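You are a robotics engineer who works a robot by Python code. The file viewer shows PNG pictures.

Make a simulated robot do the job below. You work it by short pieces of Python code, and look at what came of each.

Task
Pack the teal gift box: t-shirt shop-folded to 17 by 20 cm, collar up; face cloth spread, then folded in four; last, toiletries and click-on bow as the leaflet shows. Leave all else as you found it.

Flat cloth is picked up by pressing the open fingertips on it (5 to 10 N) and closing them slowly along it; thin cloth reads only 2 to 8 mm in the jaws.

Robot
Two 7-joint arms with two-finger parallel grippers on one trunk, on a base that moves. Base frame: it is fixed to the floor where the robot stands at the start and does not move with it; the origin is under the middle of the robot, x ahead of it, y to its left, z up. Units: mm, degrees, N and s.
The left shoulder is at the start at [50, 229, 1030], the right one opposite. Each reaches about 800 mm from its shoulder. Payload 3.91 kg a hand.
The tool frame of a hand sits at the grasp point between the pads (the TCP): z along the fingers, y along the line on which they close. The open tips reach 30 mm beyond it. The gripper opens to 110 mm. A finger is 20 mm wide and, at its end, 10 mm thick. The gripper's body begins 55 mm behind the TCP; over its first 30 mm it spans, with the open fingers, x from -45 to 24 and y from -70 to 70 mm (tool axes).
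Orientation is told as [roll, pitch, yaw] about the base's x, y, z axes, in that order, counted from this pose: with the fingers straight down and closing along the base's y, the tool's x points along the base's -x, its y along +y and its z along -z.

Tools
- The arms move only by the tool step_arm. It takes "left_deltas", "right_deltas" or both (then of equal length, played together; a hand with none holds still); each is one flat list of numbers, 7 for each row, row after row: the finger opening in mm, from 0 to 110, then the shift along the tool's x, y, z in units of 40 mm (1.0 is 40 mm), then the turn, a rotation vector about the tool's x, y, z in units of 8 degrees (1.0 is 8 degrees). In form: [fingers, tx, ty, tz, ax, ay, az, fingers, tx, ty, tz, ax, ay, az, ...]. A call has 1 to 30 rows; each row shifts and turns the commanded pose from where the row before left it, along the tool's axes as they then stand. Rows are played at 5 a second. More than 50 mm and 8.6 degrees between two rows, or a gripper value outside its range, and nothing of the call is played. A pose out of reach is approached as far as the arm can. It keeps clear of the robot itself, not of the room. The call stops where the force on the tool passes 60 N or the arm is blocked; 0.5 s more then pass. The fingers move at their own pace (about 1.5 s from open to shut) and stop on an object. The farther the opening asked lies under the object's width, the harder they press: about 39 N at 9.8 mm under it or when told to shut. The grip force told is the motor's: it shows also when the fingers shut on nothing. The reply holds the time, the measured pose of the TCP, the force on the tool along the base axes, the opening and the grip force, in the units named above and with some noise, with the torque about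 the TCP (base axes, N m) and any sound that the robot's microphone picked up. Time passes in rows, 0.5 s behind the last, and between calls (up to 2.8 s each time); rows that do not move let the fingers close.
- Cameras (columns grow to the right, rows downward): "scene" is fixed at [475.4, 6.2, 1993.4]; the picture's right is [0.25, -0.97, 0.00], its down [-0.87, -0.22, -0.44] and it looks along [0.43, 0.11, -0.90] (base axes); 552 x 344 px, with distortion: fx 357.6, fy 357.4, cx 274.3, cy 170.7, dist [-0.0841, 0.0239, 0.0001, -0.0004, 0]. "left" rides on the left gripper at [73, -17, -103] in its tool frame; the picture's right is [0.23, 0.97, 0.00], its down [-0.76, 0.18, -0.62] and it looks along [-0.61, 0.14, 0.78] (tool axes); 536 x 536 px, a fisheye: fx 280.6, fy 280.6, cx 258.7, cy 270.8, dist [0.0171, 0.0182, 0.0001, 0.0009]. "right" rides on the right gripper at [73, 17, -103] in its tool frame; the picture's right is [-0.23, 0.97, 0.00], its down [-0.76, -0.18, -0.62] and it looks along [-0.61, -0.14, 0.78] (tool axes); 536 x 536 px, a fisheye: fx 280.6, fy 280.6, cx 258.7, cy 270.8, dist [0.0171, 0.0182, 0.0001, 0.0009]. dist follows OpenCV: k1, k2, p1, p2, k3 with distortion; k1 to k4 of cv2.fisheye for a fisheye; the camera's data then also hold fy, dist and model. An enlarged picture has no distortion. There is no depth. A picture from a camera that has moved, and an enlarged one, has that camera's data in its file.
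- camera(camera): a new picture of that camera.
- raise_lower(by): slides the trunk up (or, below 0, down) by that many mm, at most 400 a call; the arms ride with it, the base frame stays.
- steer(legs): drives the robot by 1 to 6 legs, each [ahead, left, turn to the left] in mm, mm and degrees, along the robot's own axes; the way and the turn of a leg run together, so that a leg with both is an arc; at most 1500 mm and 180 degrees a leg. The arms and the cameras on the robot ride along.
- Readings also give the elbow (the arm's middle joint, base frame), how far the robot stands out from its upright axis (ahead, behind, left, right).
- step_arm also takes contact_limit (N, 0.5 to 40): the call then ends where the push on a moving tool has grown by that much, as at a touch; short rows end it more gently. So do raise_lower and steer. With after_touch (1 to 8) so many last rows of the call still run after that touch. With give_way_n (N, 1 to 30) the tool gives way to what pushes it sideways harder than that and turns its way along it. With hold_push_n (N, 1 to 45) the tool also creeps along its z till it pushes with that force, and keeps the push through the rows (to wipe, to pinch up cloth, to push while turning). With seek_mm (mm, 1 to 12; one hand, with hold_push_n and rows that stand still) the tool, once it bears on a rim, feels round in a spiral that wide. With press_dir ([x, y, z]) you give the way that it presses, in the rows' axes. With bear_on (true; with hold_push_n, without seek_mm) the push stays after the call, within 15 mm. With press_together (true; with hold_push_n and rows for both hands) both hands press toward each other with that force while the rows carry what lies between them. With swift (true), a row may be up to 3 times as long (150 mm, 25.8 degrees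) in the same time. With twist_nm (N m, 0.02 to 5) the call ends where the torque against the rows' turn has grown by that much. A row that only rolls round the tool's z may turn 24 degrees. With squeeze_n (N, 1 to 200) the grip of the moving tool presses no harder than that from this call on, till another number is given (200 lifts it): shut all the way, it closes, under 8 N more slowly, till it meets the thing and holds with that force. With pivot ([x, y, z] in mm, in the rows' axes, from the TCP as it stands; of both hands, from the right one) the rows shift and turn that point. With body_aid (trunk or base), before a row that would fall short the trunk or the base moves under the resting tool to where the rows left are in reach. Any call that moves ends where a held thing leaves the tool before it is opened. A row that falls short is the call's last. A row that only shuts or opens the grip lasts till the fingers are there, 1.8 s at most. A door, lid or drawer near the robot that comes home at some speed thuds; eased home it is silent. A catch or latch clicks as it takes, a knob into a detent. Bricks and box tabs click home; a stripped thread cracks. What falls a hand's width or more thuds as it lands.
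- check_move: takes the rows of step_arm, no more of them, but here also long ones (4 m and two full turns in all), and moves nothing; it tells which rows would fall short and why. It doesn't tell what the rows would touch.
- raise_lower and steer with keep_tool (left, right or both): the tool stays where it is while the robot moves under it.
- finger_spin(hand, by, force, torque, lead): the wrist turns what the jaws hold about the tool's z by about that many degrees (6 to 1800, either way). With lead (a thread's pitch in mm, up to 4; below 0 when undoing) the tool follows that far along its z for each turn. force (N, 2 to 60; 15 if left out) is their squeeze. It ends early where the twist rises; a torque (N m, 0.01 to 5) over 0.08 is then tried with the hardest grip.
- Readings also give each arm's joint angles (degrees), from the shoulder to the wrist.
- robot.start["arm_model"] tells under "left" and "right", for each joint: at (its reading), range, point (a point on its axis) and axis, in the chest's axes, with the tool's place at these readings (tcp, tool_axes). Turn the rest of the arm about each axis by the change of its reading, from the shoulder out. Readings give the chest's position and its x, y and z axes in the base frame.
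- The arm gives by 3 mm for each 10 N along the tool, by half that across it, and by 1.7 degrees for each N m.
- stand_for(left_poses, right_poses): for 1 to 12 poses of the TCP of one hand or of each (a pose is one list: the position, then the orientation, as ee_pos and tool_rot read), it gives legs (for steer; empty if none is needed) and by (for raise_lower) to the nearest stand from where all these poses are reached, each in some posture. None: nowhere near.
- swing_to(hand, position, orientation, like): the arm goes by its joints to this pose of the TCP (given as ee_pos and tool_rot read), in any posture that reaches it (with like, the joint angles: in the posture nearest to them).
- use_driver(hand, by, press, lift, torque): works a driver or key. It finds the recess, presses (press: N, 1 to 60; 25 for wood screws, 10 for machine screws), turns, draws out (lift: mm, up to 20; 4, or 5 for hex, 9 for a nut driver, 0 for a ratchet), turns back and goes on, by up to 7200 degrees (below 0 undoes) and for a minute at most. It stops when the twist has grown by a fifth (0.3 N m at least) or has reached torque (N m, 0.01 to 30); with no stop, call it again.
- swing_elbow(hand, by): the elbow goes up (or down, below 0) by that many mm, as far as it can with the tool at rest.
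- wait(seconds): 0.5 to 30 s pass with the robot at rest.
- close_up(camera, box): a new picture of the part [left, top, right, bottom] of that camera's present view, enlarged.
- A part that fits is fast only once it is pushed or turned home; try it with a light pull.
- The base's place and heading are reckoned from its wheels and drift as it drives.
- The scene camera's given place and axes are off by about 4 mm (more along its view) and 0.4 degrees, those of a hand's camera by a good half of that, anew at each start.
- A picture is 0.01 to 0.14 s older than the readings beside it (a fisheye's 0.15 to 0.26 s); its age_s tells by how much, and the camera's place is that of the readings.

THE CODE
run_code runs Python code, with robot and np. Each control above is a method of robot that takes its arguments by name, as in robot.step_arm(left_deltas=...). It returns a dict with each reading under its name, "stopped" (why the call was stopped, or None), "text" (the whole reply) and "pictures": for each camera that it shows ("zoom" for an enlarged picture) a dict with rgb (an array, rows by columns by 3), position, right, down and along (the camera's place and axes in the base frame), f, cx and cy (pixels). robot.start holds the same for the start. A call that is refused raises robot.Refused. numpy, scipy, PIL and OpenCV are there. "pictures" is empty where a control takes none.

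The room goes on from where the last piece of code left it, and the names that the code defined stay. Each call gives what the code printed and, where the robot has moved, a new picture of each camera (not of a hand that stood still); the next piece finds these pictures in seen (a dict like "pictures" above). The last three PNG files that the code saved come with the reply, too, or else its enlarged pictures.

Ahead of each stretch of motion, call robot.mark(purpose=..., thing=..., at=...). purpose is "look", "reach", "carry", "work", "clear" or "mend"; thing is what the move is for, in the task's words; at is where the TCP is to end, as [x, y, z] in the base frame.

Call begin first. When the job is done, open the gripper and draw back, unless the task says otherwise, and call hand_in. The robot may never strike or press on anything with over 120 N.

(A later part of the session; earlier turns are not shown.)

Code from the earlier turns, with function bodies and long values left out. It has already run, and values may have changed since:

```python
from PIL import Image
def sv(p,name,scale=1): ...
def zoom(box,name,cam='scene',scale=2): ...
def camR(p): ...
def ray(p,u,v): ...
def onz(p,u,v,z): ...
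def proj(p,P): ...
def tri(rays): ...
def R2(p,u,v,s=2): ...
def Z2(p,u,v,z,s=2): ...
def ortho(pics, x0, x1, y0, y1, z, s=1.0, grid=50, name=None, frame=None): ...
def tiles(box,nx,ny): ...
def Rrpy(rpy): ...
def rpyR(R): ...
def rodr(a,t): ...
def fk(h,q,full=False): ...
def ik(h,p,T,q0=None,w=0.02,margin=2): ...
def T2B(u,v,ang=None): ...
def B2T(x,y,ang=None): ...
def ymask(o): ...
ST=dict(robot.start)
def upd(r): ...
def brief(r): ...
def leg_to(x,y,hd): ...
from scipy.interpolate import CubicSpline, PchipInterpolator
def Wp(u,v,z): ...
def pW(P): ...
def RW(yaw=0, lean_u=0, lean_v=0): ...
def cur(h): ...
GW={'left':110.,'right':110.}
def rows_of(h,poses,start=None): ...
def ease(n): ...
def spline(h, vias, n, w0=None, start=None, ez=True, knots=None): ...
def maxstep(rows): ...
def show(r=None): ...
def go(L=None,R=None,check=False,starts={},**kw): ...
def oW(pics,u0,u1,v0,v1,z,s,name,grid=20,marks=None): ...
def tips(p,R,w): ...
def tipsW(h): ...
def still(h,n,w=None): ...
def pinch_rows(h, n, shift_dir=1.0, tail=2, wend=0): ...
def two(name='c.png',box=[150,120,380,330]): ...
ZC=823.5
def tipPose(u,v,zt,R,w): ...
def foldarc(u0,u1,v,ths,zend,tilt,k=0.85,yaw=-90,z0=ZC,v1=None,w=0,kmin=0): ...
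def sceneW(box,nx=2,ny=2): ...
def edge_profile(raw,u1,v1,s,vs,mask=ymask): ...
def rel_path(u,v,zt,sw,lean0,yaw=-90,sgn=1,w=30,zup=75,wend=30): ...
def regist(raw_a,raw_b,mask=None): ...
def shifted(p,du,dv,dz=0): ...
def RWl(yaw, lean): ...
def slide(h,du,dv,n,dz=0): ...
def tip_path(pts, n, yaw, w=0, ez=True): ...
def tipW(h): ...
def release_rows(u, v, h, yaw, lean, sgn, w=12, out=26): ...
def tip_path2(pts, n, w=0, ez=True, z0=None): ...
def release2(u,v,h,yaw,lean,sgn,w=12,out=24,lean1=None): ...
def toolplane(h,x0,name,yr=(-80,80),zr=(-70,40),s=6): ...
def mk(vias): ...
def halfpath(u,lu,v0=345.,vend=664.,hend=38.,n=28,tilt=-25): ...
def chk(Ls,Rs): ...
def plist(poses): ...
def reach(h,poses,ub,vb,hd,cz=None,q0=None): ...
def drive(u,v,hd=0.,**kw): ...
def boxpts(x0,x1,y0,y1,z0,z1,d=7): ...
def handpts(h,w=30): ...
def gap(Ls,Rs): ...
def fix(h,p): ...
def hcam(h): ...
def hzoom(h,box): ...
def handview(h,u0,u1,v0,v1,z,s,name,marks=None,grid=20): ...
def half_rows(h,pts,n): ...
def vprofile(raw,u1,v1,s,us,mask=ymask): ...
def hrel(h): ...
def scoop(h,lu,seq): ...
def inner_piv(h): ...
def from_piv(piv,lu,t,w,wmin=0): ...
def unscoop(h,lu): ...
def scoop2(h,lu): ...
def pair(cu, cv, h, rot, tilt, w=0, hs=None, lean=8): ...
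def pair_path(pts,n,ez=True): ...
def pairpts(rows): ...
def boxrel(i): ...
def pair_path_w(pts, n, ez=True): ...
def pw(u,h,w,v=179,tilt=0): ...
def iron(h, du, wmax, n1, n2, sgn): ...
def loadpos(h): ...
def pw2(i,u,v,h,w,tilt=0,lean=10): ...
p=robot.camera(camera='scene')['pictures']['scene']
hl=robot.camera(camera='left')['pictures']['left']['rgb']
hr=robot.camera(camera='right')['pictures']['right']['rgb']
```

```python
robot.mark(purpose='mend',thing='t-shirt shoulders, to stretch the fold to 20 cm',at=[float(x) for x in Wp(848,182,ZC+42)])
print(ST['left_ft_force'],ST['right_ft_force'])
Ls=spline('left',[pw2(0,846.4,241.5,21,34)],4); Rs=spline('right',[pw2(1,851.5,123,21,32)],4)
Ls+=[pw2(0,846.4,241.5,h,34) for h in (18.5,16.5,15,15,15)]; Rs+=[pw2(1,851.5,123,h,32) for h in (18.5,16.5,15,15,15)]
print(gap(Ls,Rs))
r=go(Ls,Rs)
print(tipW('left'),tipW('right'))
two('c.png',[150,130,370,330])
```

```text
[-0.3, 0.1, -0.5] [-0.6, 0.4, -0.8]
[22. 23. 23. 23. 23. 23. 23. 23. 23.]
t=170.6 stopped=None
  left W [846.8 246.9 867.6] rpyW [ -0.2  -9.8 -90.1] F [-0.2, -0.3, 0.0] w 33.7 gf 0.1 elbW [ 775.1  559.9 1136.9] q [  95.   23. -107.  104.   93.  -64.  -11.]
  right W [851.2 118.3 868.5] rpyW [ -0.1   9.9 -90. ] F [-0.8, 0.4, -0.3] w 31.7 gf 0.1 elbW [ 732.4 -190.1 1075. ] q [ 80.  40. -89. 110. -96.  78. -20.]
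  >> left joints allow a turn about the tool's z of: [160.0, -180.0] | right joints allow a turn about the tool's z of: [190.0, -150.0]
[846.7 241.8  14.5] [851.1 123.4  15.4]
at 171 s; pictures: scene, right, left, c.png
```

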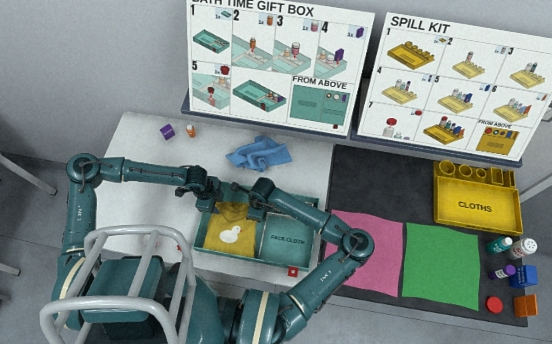

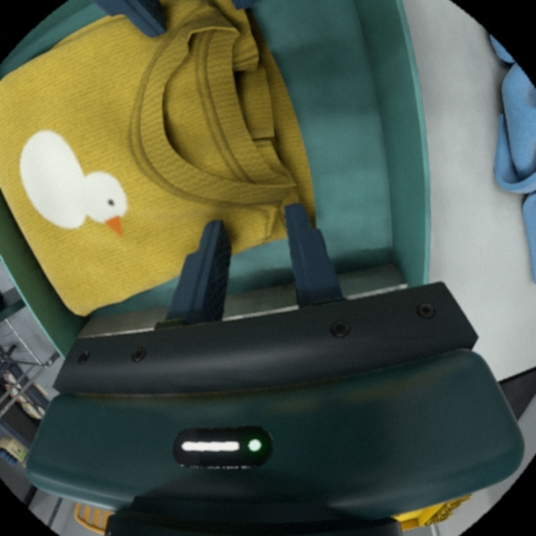

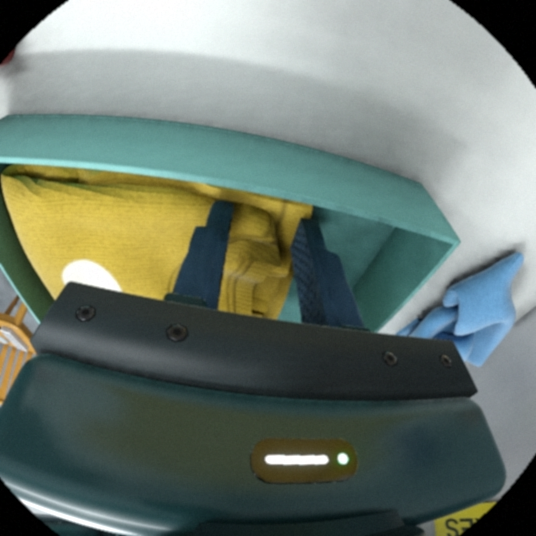

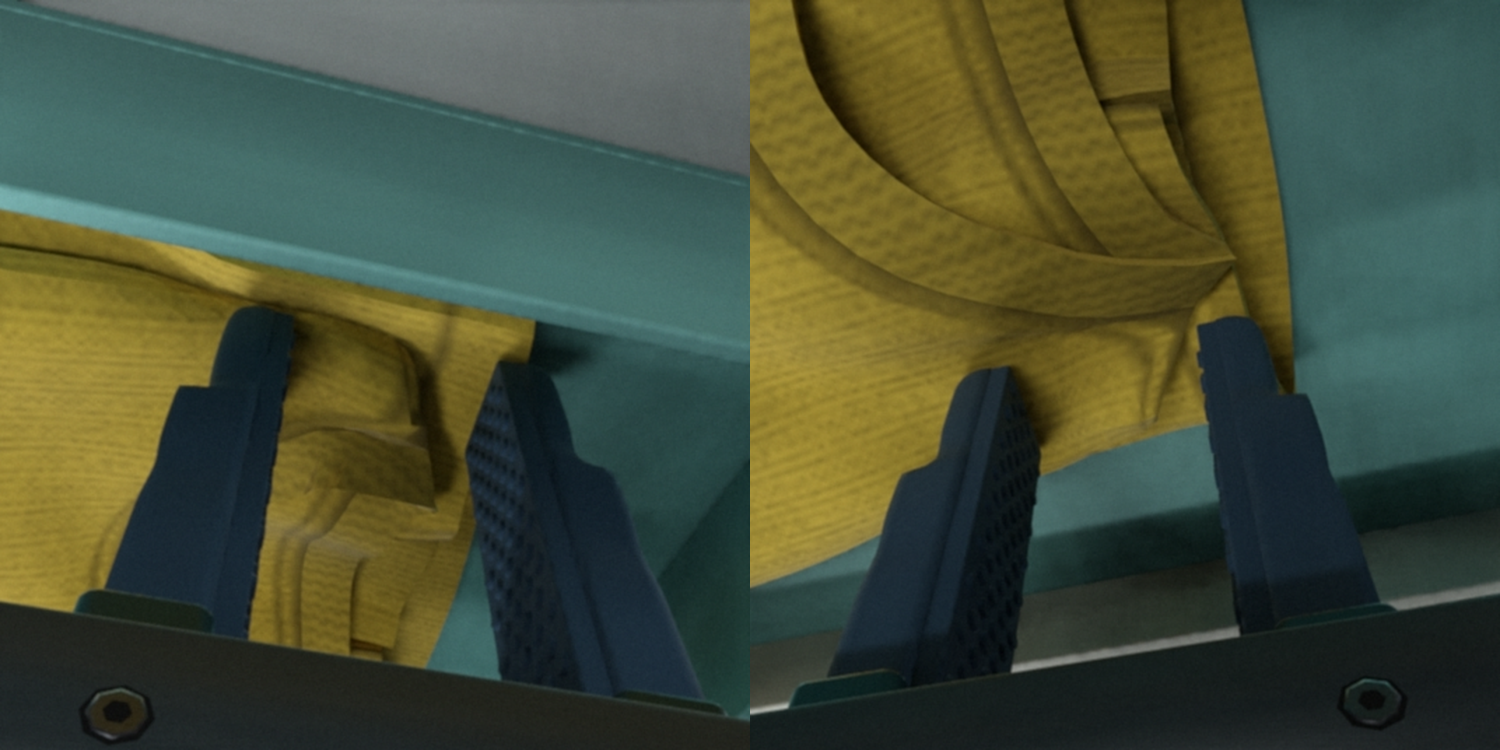

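```python
Ls=[pw2(0,846.6,241.7,h,34) for h in (13,11.8,11.8,11.8)]; Rs=[pw2(1,851.2,123.3,h,32) for h in (13.5,12,12,12)]
r=go(Ls,Rs)
print(tipW('left'),tipW('right'), r.get('left_mean force'), r.get('right_mean force'))
two('c.png',[180,150,340,310])
```

```text
t=171.5 stopped=None
  left W [846.4 246.8 865.1] rpyW [  0.2 -10.1 -90. ] F [-0.1, -0.2, 1.2] w 33.7 gf 0.1 elbW [ 775.3  559.7 1136.2] q [  94.   24. -108.  104.   92.  -64.  -11.]
  right W [851.2 118.  865. ] rpyW [ -0.1   9.9 -90. ] F [-1.0, 0.5, 0.1] w 31.7 gf 0.1 elbW [ 732.6 -189.8 1072.9] q [ 79.  40. -90. 110. -96.  77. -20.]
  >> left joints allow a turn about the tool's z of: [160.0, -180.0] | right joints allow a turn about the tool's z of: [190.0, -150.0]
[846.5 241.6  12.1] [851.2 123.2  11.9] [-0.11, 0.02, 1.15] [-0.87, 0.59, -0.09]
at 172 s; pictures: scene, right, c.png
```

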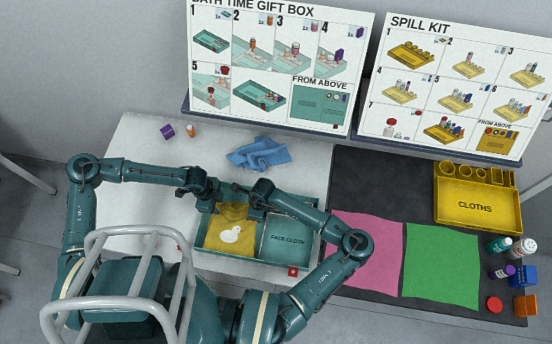

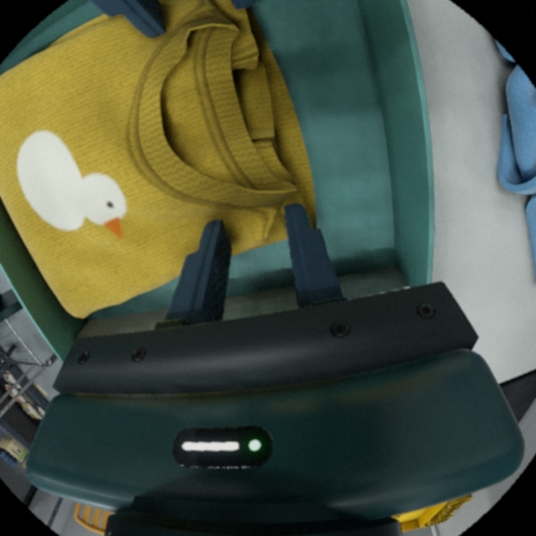

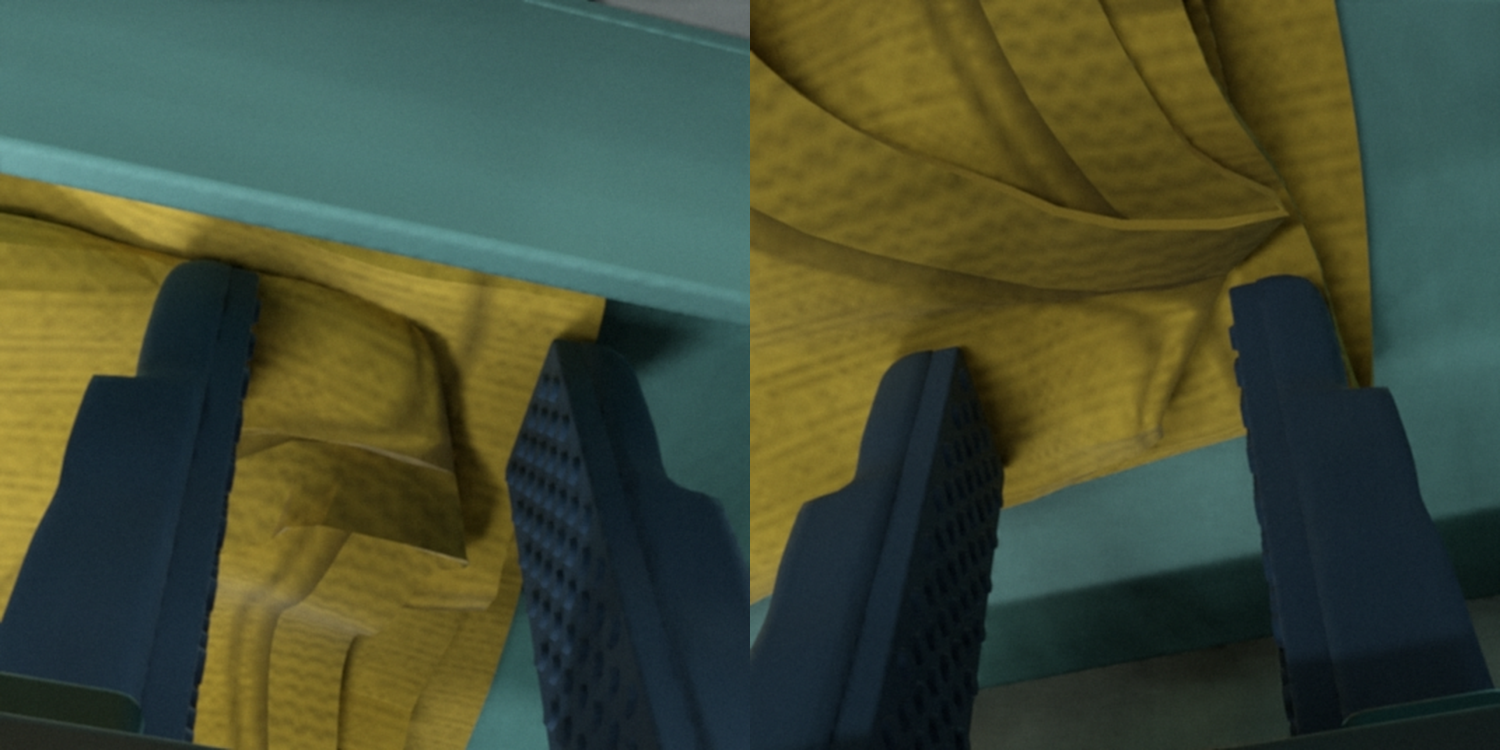

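```python
def pinch_from(pose,w0,n,shift_dir,tail=2,wend=0,wmin=5):
    p,R,_=pose; out=[]
    for i in range(1,n+1):
        w=w0+(wend-w0)*i/n
        out.append((p+R[:,1]*shift_dir*min((w0-w)/2,(w0-wmin)/2),R,w))
    return out+[out[-1]]*tail
a=pw2(0,846.5,241.6,11.7,34,tilt=1.5); b=pw2(1,851.2,123.2,11.4,32,tilt=2.5)
print(pW(a[1][:,2]),pW(a[1][:,1]))
Ls=[a]+pinch_from(a,34,7,-1,wmin=7); Rs=[b]+pinch_from(b,32,7,-1,wmin=7)
r=go(Ls,Rs)
print(tipW('left'),tipW('right'))
two('c.png',[170,140,350,320])
```

```text
[ 0.  -0.2 -1. ] [1. 0. 0.]
t=174.2 stopped=None
  left W [832.4 246.6 864.6] rpyW [  1.5  -9.9 -90.1] F [0.1, -0.2, 1.5] w 2.6 gf 39.2 elbW [ 774.4  561.6 1138.1] q [  95.   24. -108.  108.   89.  -63.   -6.]
  right W [837.3 117.3 864.3] rpyW [  2.8  10.2 -89.6] F [0.3, 0.2, 0.7] w 2.6 gf 38.7 elbW [ 725.9 -198.5 1072.1] q [  79.   42.  -90.  116. -100.   76.  -16.]
  >> left joints allow a turn about the tool's z of: [160.0, -180.0] | right joints allow a turn about the tool's z of: [190.0, -150.0]
[833.2 241.5  11.6] [838.7 122.7  11.3]
at 174 s; pictures: scene, right, left, c.png
```

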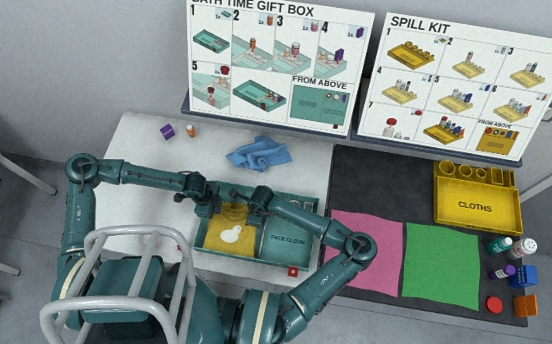

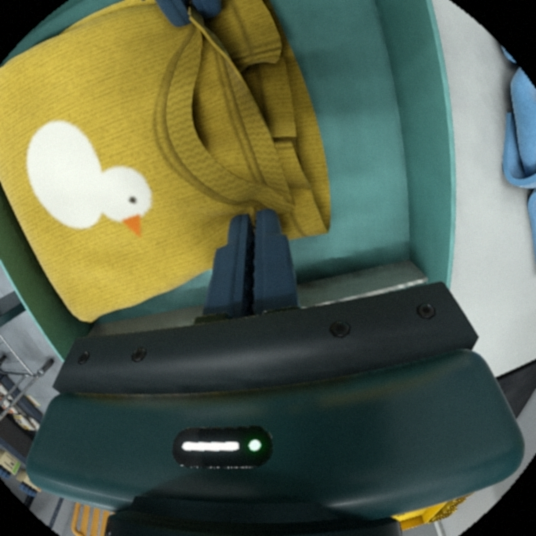

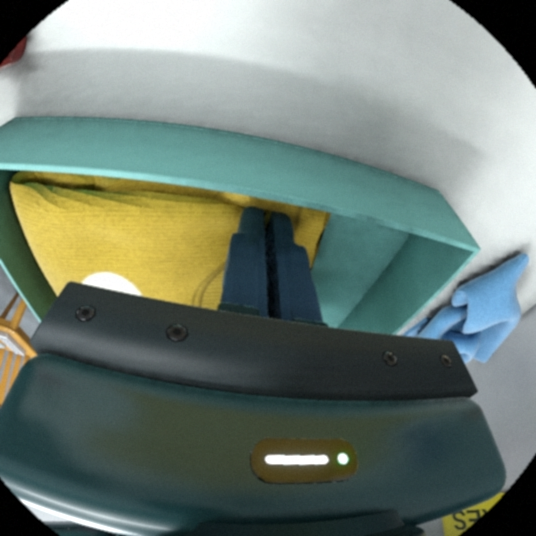

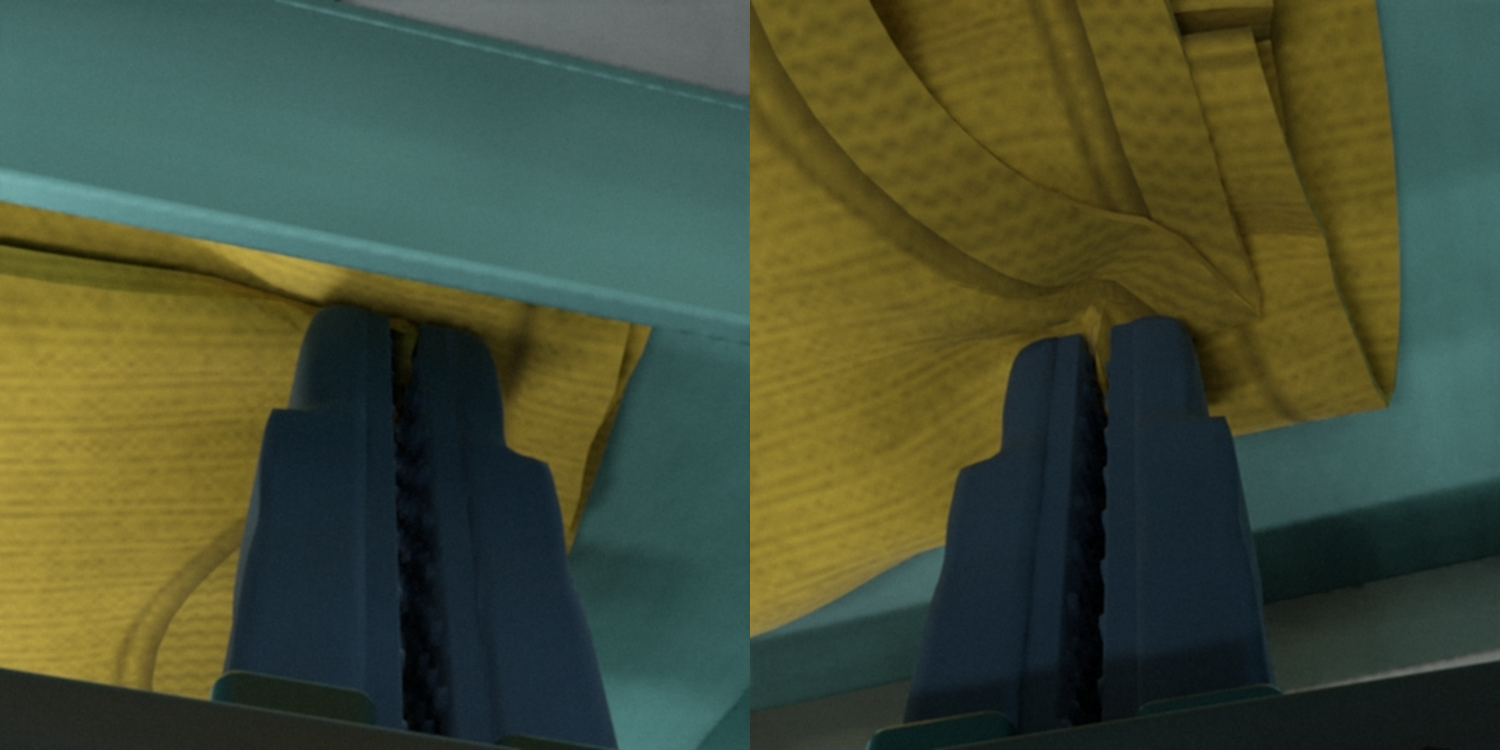

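```python
def pw_path(i,pts,n,w=0):
    pts=np.array(pts,float); k=np.linspace(0,1,len(pts)); q=CubicSpline(k,pts,bc_type='natural')(np.clip(ease(n),0,1))
    return [pw2(i,a[0],a[1],a[2],w,tilt=a[3]) for a in q]
Ls=pw_path(0,[[833.2,241.5,11.6,1.5],[837,241.5,25,-6],[853,241.5,30,-15],[868,241.5,27,-24]],10)
Rs=pw_path(1,[[838.7,122.7,11.3,2.8],[842,122.5,25,-6],[856,122,30,-15],[869,121.5,27,-24]],10)
print(gap(Ls,Rs))
r=go(Ls,Rs)
print(tipW('left'),tipW('right'))
two('c.png',[120,90,420,390])
a,p=handview('right',680,940,60,290,ZC+20,3.5,'r.png')
T=tiles([190,170,290,270],1,1); oW(T,680,960,50,310,ZC+20,3.5,'s.png');
```

```text
[23. 23. 23. 23. 23. 22. 22. 22. 22. 22.]
t=176.7 stopped=None
  left W [879.6 247.3 877.4] rpyW [-24.   -9.7 -87.9] F [-0.2, 0.0, -0.4] w 2.6 gf 39.0 elbW [ 786.9  521.1 1107. ] q [  88.   16. -101.   75.  117.  -83.  -35.]
  right W [880.7 117.7 876.9] rpyW [-24.1   9.5 -92.2] F [-1.1, 0.7, -0.4] w 2.3 gf 38.8 elbW [ 761.5 -140.7 1068. ] q [ 79.  30. -86.  82. -74.  94. -37.]
  >> left joints allow a turn about the tool's z of: [140.0, -230.0] | right joints allow a turn about the tool's z of: [230.0, -130.0]
[867.6 242.2  26.9] [868.6 122.6  26.4]
at 177 s; pictures: scene, right, left, c.png, r.png, s.png
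```

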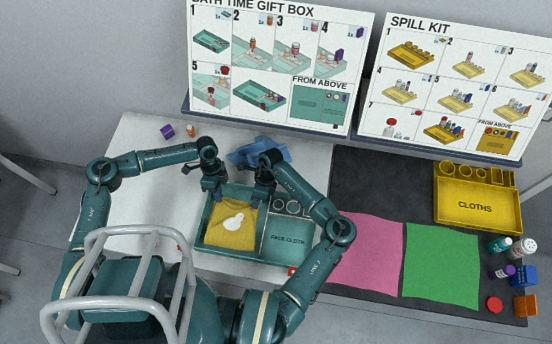

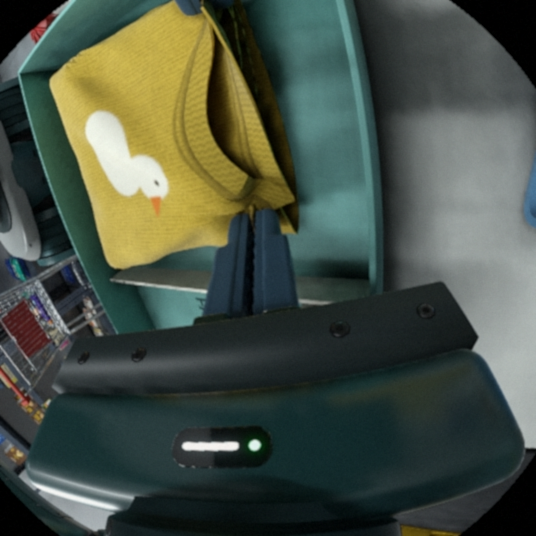

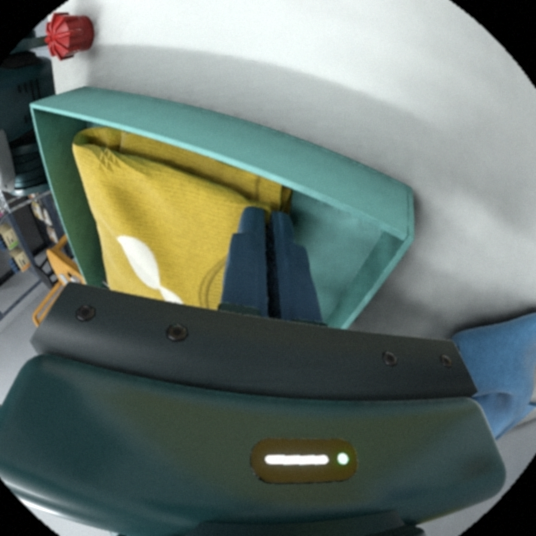

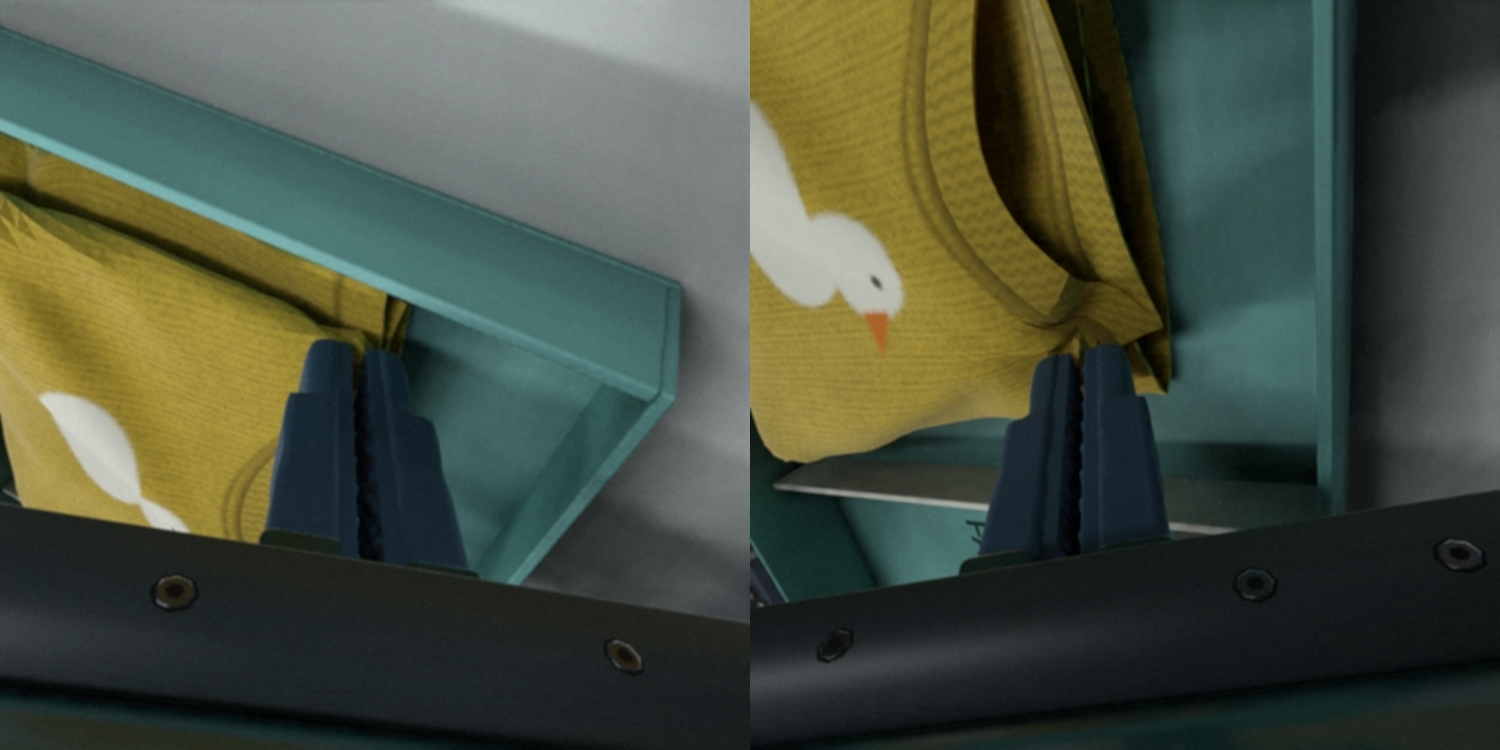

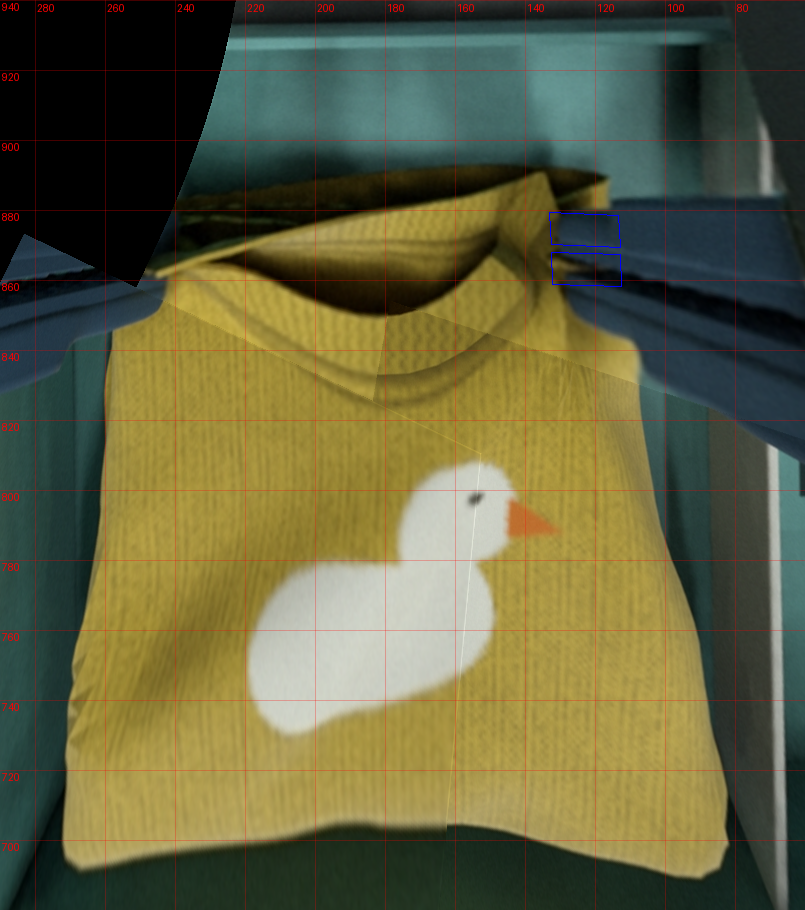

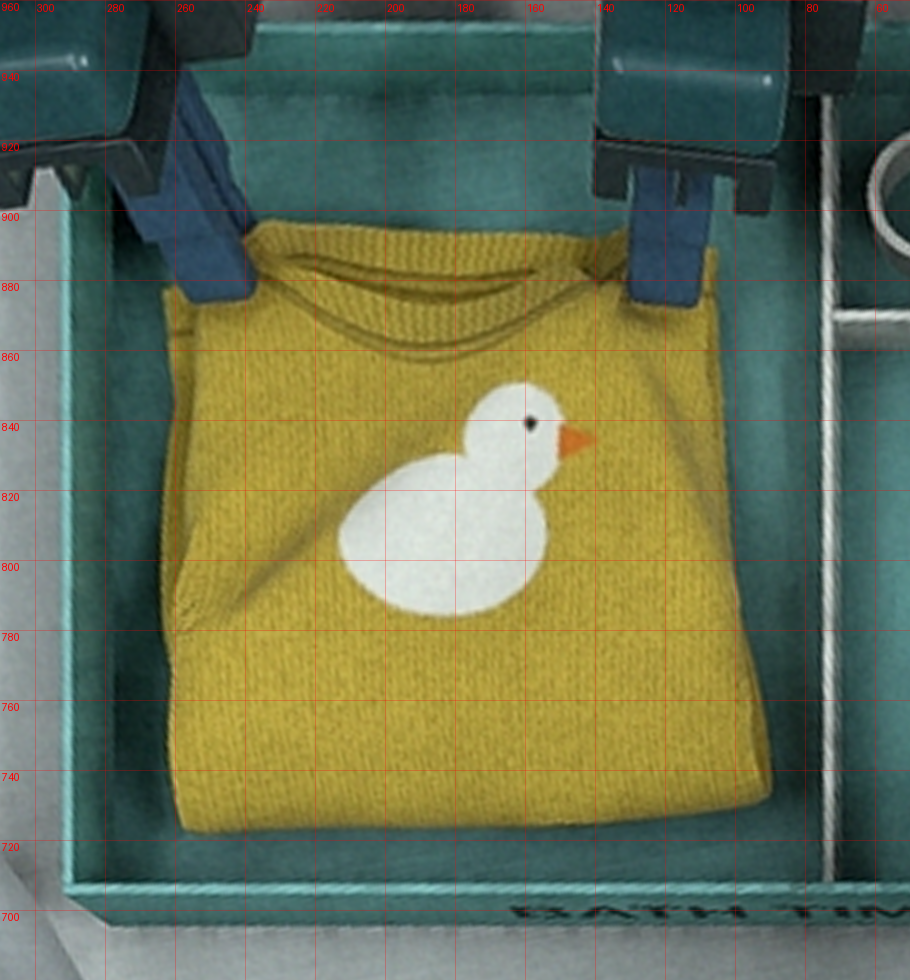

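```python
a=robot.close_up(camera='left',box=[50,100,200,250])['pictures']['zoom']['rgb']
b=robot.close_up(camera='right',box=[30,30,280,280])['pictures']['zoom']['rgb']
sv(np.hstack([np.array(Image.fromarray(x).resize((800,800),Image.LANCZOS)) for x in (a,b)]),'c.png')
```

```text
at 177 s; pictures: c.png
```

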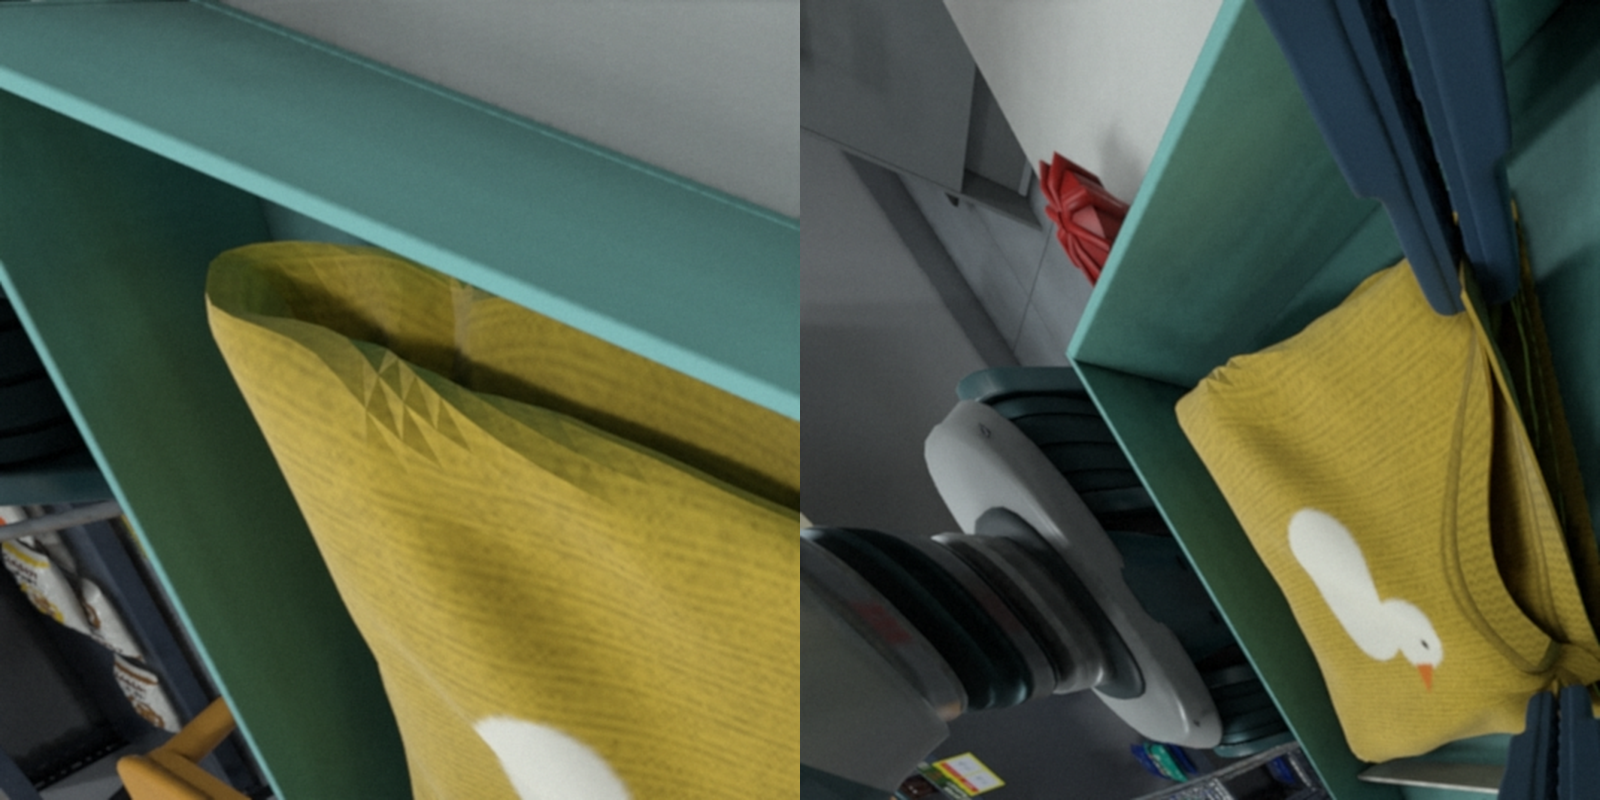

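```python
pr=hcam('right'); S=T[0]
def fromortho(p,u,v,z):
    P=Wp(u,v,z); o=np.array(p['position'],float); d=P-o; return o,d/np.linalg.norm(d)
def triW(pa,a,pb,b,z,off=(12,0)):
    o1,d1=fromortho(pa,*a,z); o2,d2=fromortho(pb,*b,z); o2=o2-Wp(off[0],off[1],0)
    P,e=tri([(o1,d1),(o2,d2)]); return pW(P)-[0,0,ZC],np.round(e,1)
print('eye',triW(pr,(797.7,154.3),S,(839,158.5),ZC+20))
print('beak',triW(pr,(788.5,130),S,(834.3,139.7),ZC+20))
print('tail',triW(pr,(750,219.5),S,(806,213.5),ZC+20))
print('nape',triW(pr,(779.5,176),S,(830,177.5),ZC+20))
print('frontR',triW(pr,(692,85),S,(734,90),ZC+20))
print('frontL',triW(pr,(693,270),S,(723,258),ZC+20))
print(pW(pr['position'])-[0,0,ZC], pW(np.array(S['position']))-[0,0,ZC])
```

```text
eye (array([820.4, 156.3,  40.2]), array([1., 1.]))
beak (array([815.1, 137. ,  42.4]), array([0.5, 0.5]))
tail (array([787. , 209.5,  44.9]), array([1.1, 1.1]))
nape (array([810.4, 174.3,  44.5]), array([1.1, 1.1]))
frontR (array([718.1,  91.3,  33. ]), array([2.8, 2.8]))
frontL (array([710.2, 259.6,  28.4]), array([3.6, 3.6]))
[941.7 173.1 149.8] [ 474.9  -24.1 1169.9]
at 177 s; pictures: none, as the robot has not moved
```

```python
Ls=pw_path(0,[[867.6,242.2,26.9,-24],[867,242.2,52,-30],[858,242.2,78,-36]],7)
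Rs=pw_path(1,[[868.6,122.6,26.4,-24],[868,122.6,52,-30],[859.5,122.6,78,-36]],7)
print(gap(Ls,Rs)); go(Ls,Rs,check=True)
r=go(Ls,Rs)
print(tipW('left'),tipW('right'))
a=robot.close_up(camera='left',box=[60,90,320,310])['pictures']['zoom']['rgb']
b=robot.close_up(camera='right',box=[50,20,330,300])['pictures']['zoom']['rgb']
sv(np.hstack([np.array(Image.fromarray(x).resize((int(800*x.shape[1]/x.shape[0]),800),Image.LANCZOS)) for x in (a,b)]),'c.png')
T=tiles([190,165,290,265],1,1); oW(T,680,960,50,310,ZC+20,3.5,'s.png');
```

```text
[21. 21. 20. 20. 20. 19. 19.]
{'left_deltas': array([9.1, 2.3]), 'right_deltas': array([9.2, 2.3])}
every row is in reach
t=178.6 stopped=None
  left W [876.2 246.5 925.1] rpyW [-36.6  -9.4 -86.7] F [0.2, -0.1, -0.6] w 2.6 gf 38.7 elbW [ 790.4  501.8 1115.9] q [ 90.  12. -98.  66. 128. -97. -38.]
  right W [878.1 116.7 924.9] rpyW [-36.7   9.3 -93.1] F [-1.1, 0.9, -0.6] w 2.3 gf 38.8 elbW [ 771.9 -121.7 1082.9] q [ 82.  26. -85.  73. -63. 106. -38.]
  >> left joints allow a turn about the tool's z of: [140.0, -220.0] | right joints allow a turn about the tool's z of: [230.0, -130.0]
[858.5 241.5  77.8] [860.4 121.6  77.7]
at 179 s; pictures: scene, right, left, c.png, s.png
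```

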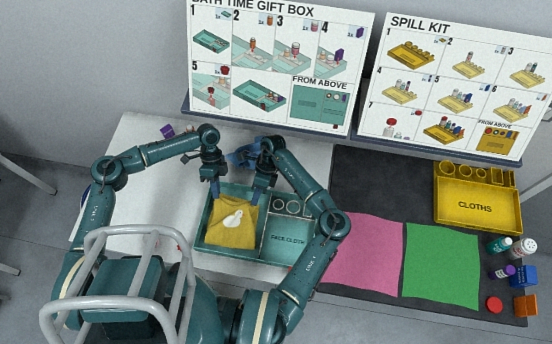

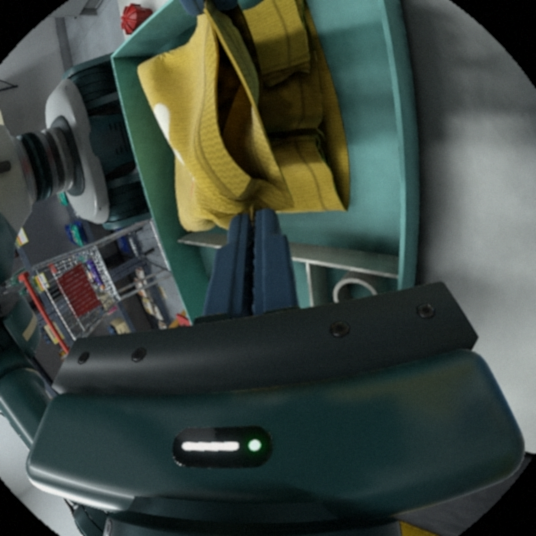

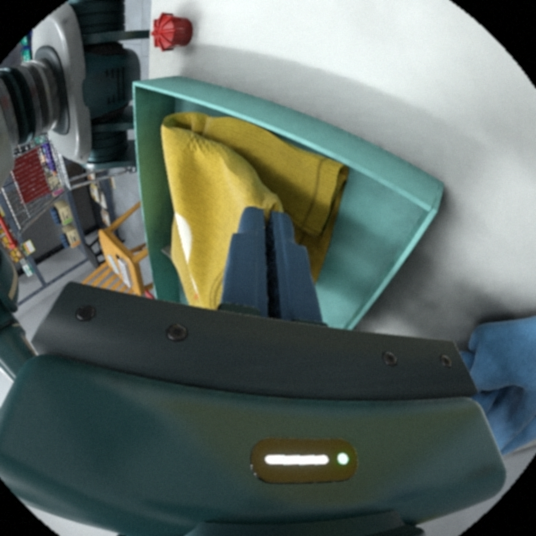

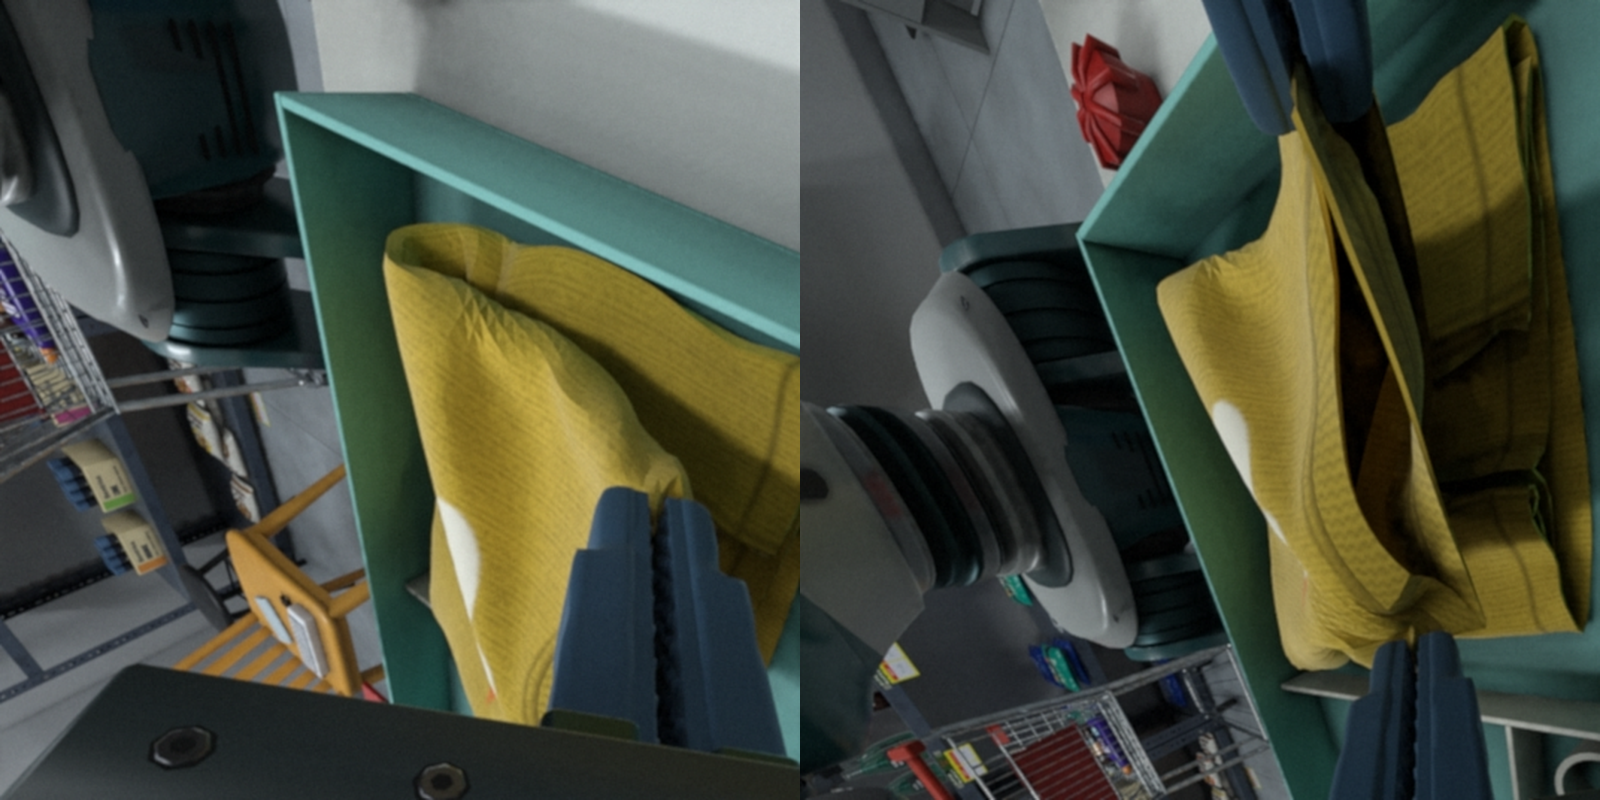

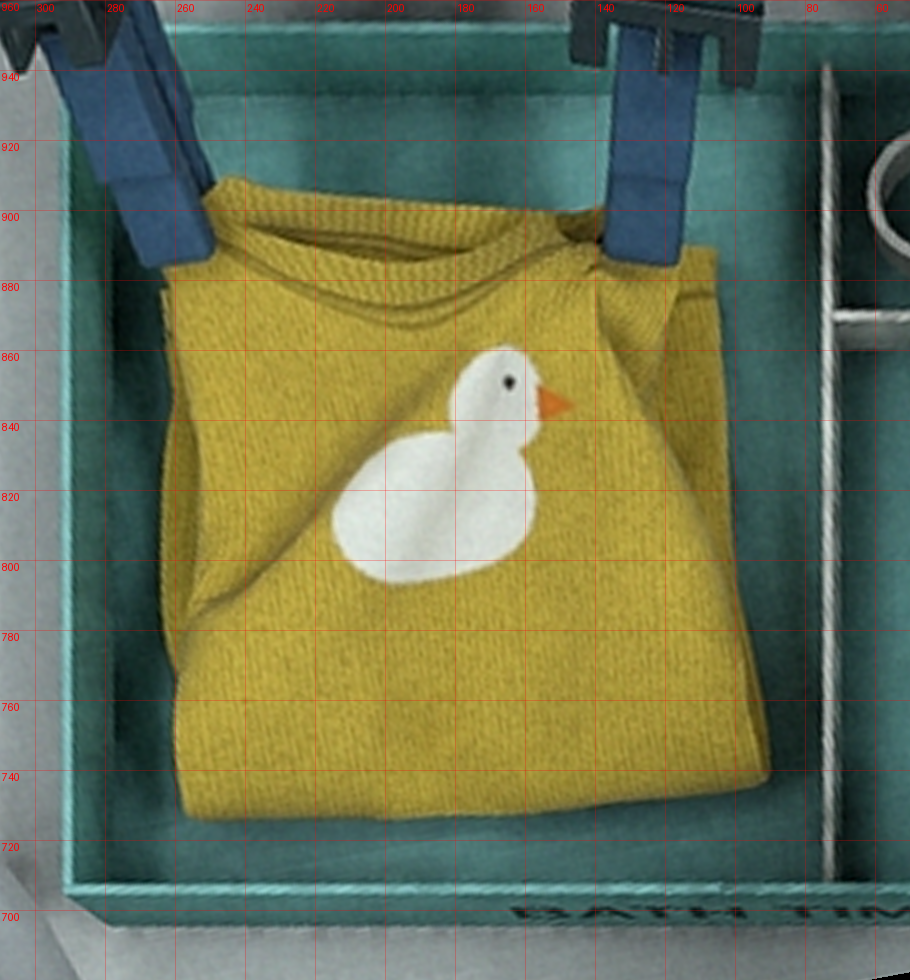

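```python
Ls=pw_path(0,[[858.5,241.8,77.8,-36.5],[871,242,56,-34],[878,242.5,34,-32],[879,243,19,-30]],10)
Rs=pw_path(1,[[860.4,121.8,77.7,-36.5],[870,121.5,56,-27],[876,121,32,-15],[876.5,120.5,15,-5]],10)
print(gap(Ls,Rs))
r=go(Ls+Ls[-1:],Rs+Rs[-1:])
print(tipW('left'),tipW('right'))
two('c.png',[120,90,420,390])
a,p=handview('right',680,940,60,290,ZC+20,3.5,'r.png')
T=tiles([190,165,290,265],1,1); oW(T,680,960,50,310,ZC+20,3.5,'s.png');
```

```text
[20. 20. 21. 22. 23. 24. 25. 27. 29. 30.]
t=181.1 stopped=None
  left W [893.7 247.6 868.6] rpyW [-30.   -9.7 -87.8] F [-0.1, 0.1, 0.3] w 2.6 gf 39.1 elbW [ 790.2  497.8 1090.8] q [  85.   12. -100.   63.  120.  -90.  -42.]
  right W [878.8 115.7 868.1] rpyW [ -4.9  10.1 -90. ] F [-0.7, 0.5, 0.0] w 2.3 gf 38.7 elbW [ 742.4 -175.5 1075. ] q [ 80.  37. -89. 100. -90.  80. -28.]
  >> left joints allow a turn about the tool's z of: [130.0, -230.0] | right joints allow a turn about the tool's z of: [200.0, -140.0]
[878.9 242.7  19.5] [876.3 120.9  15.2]
at 181 s; pictures: scene, right, left, c.png, r.png, s.png
```

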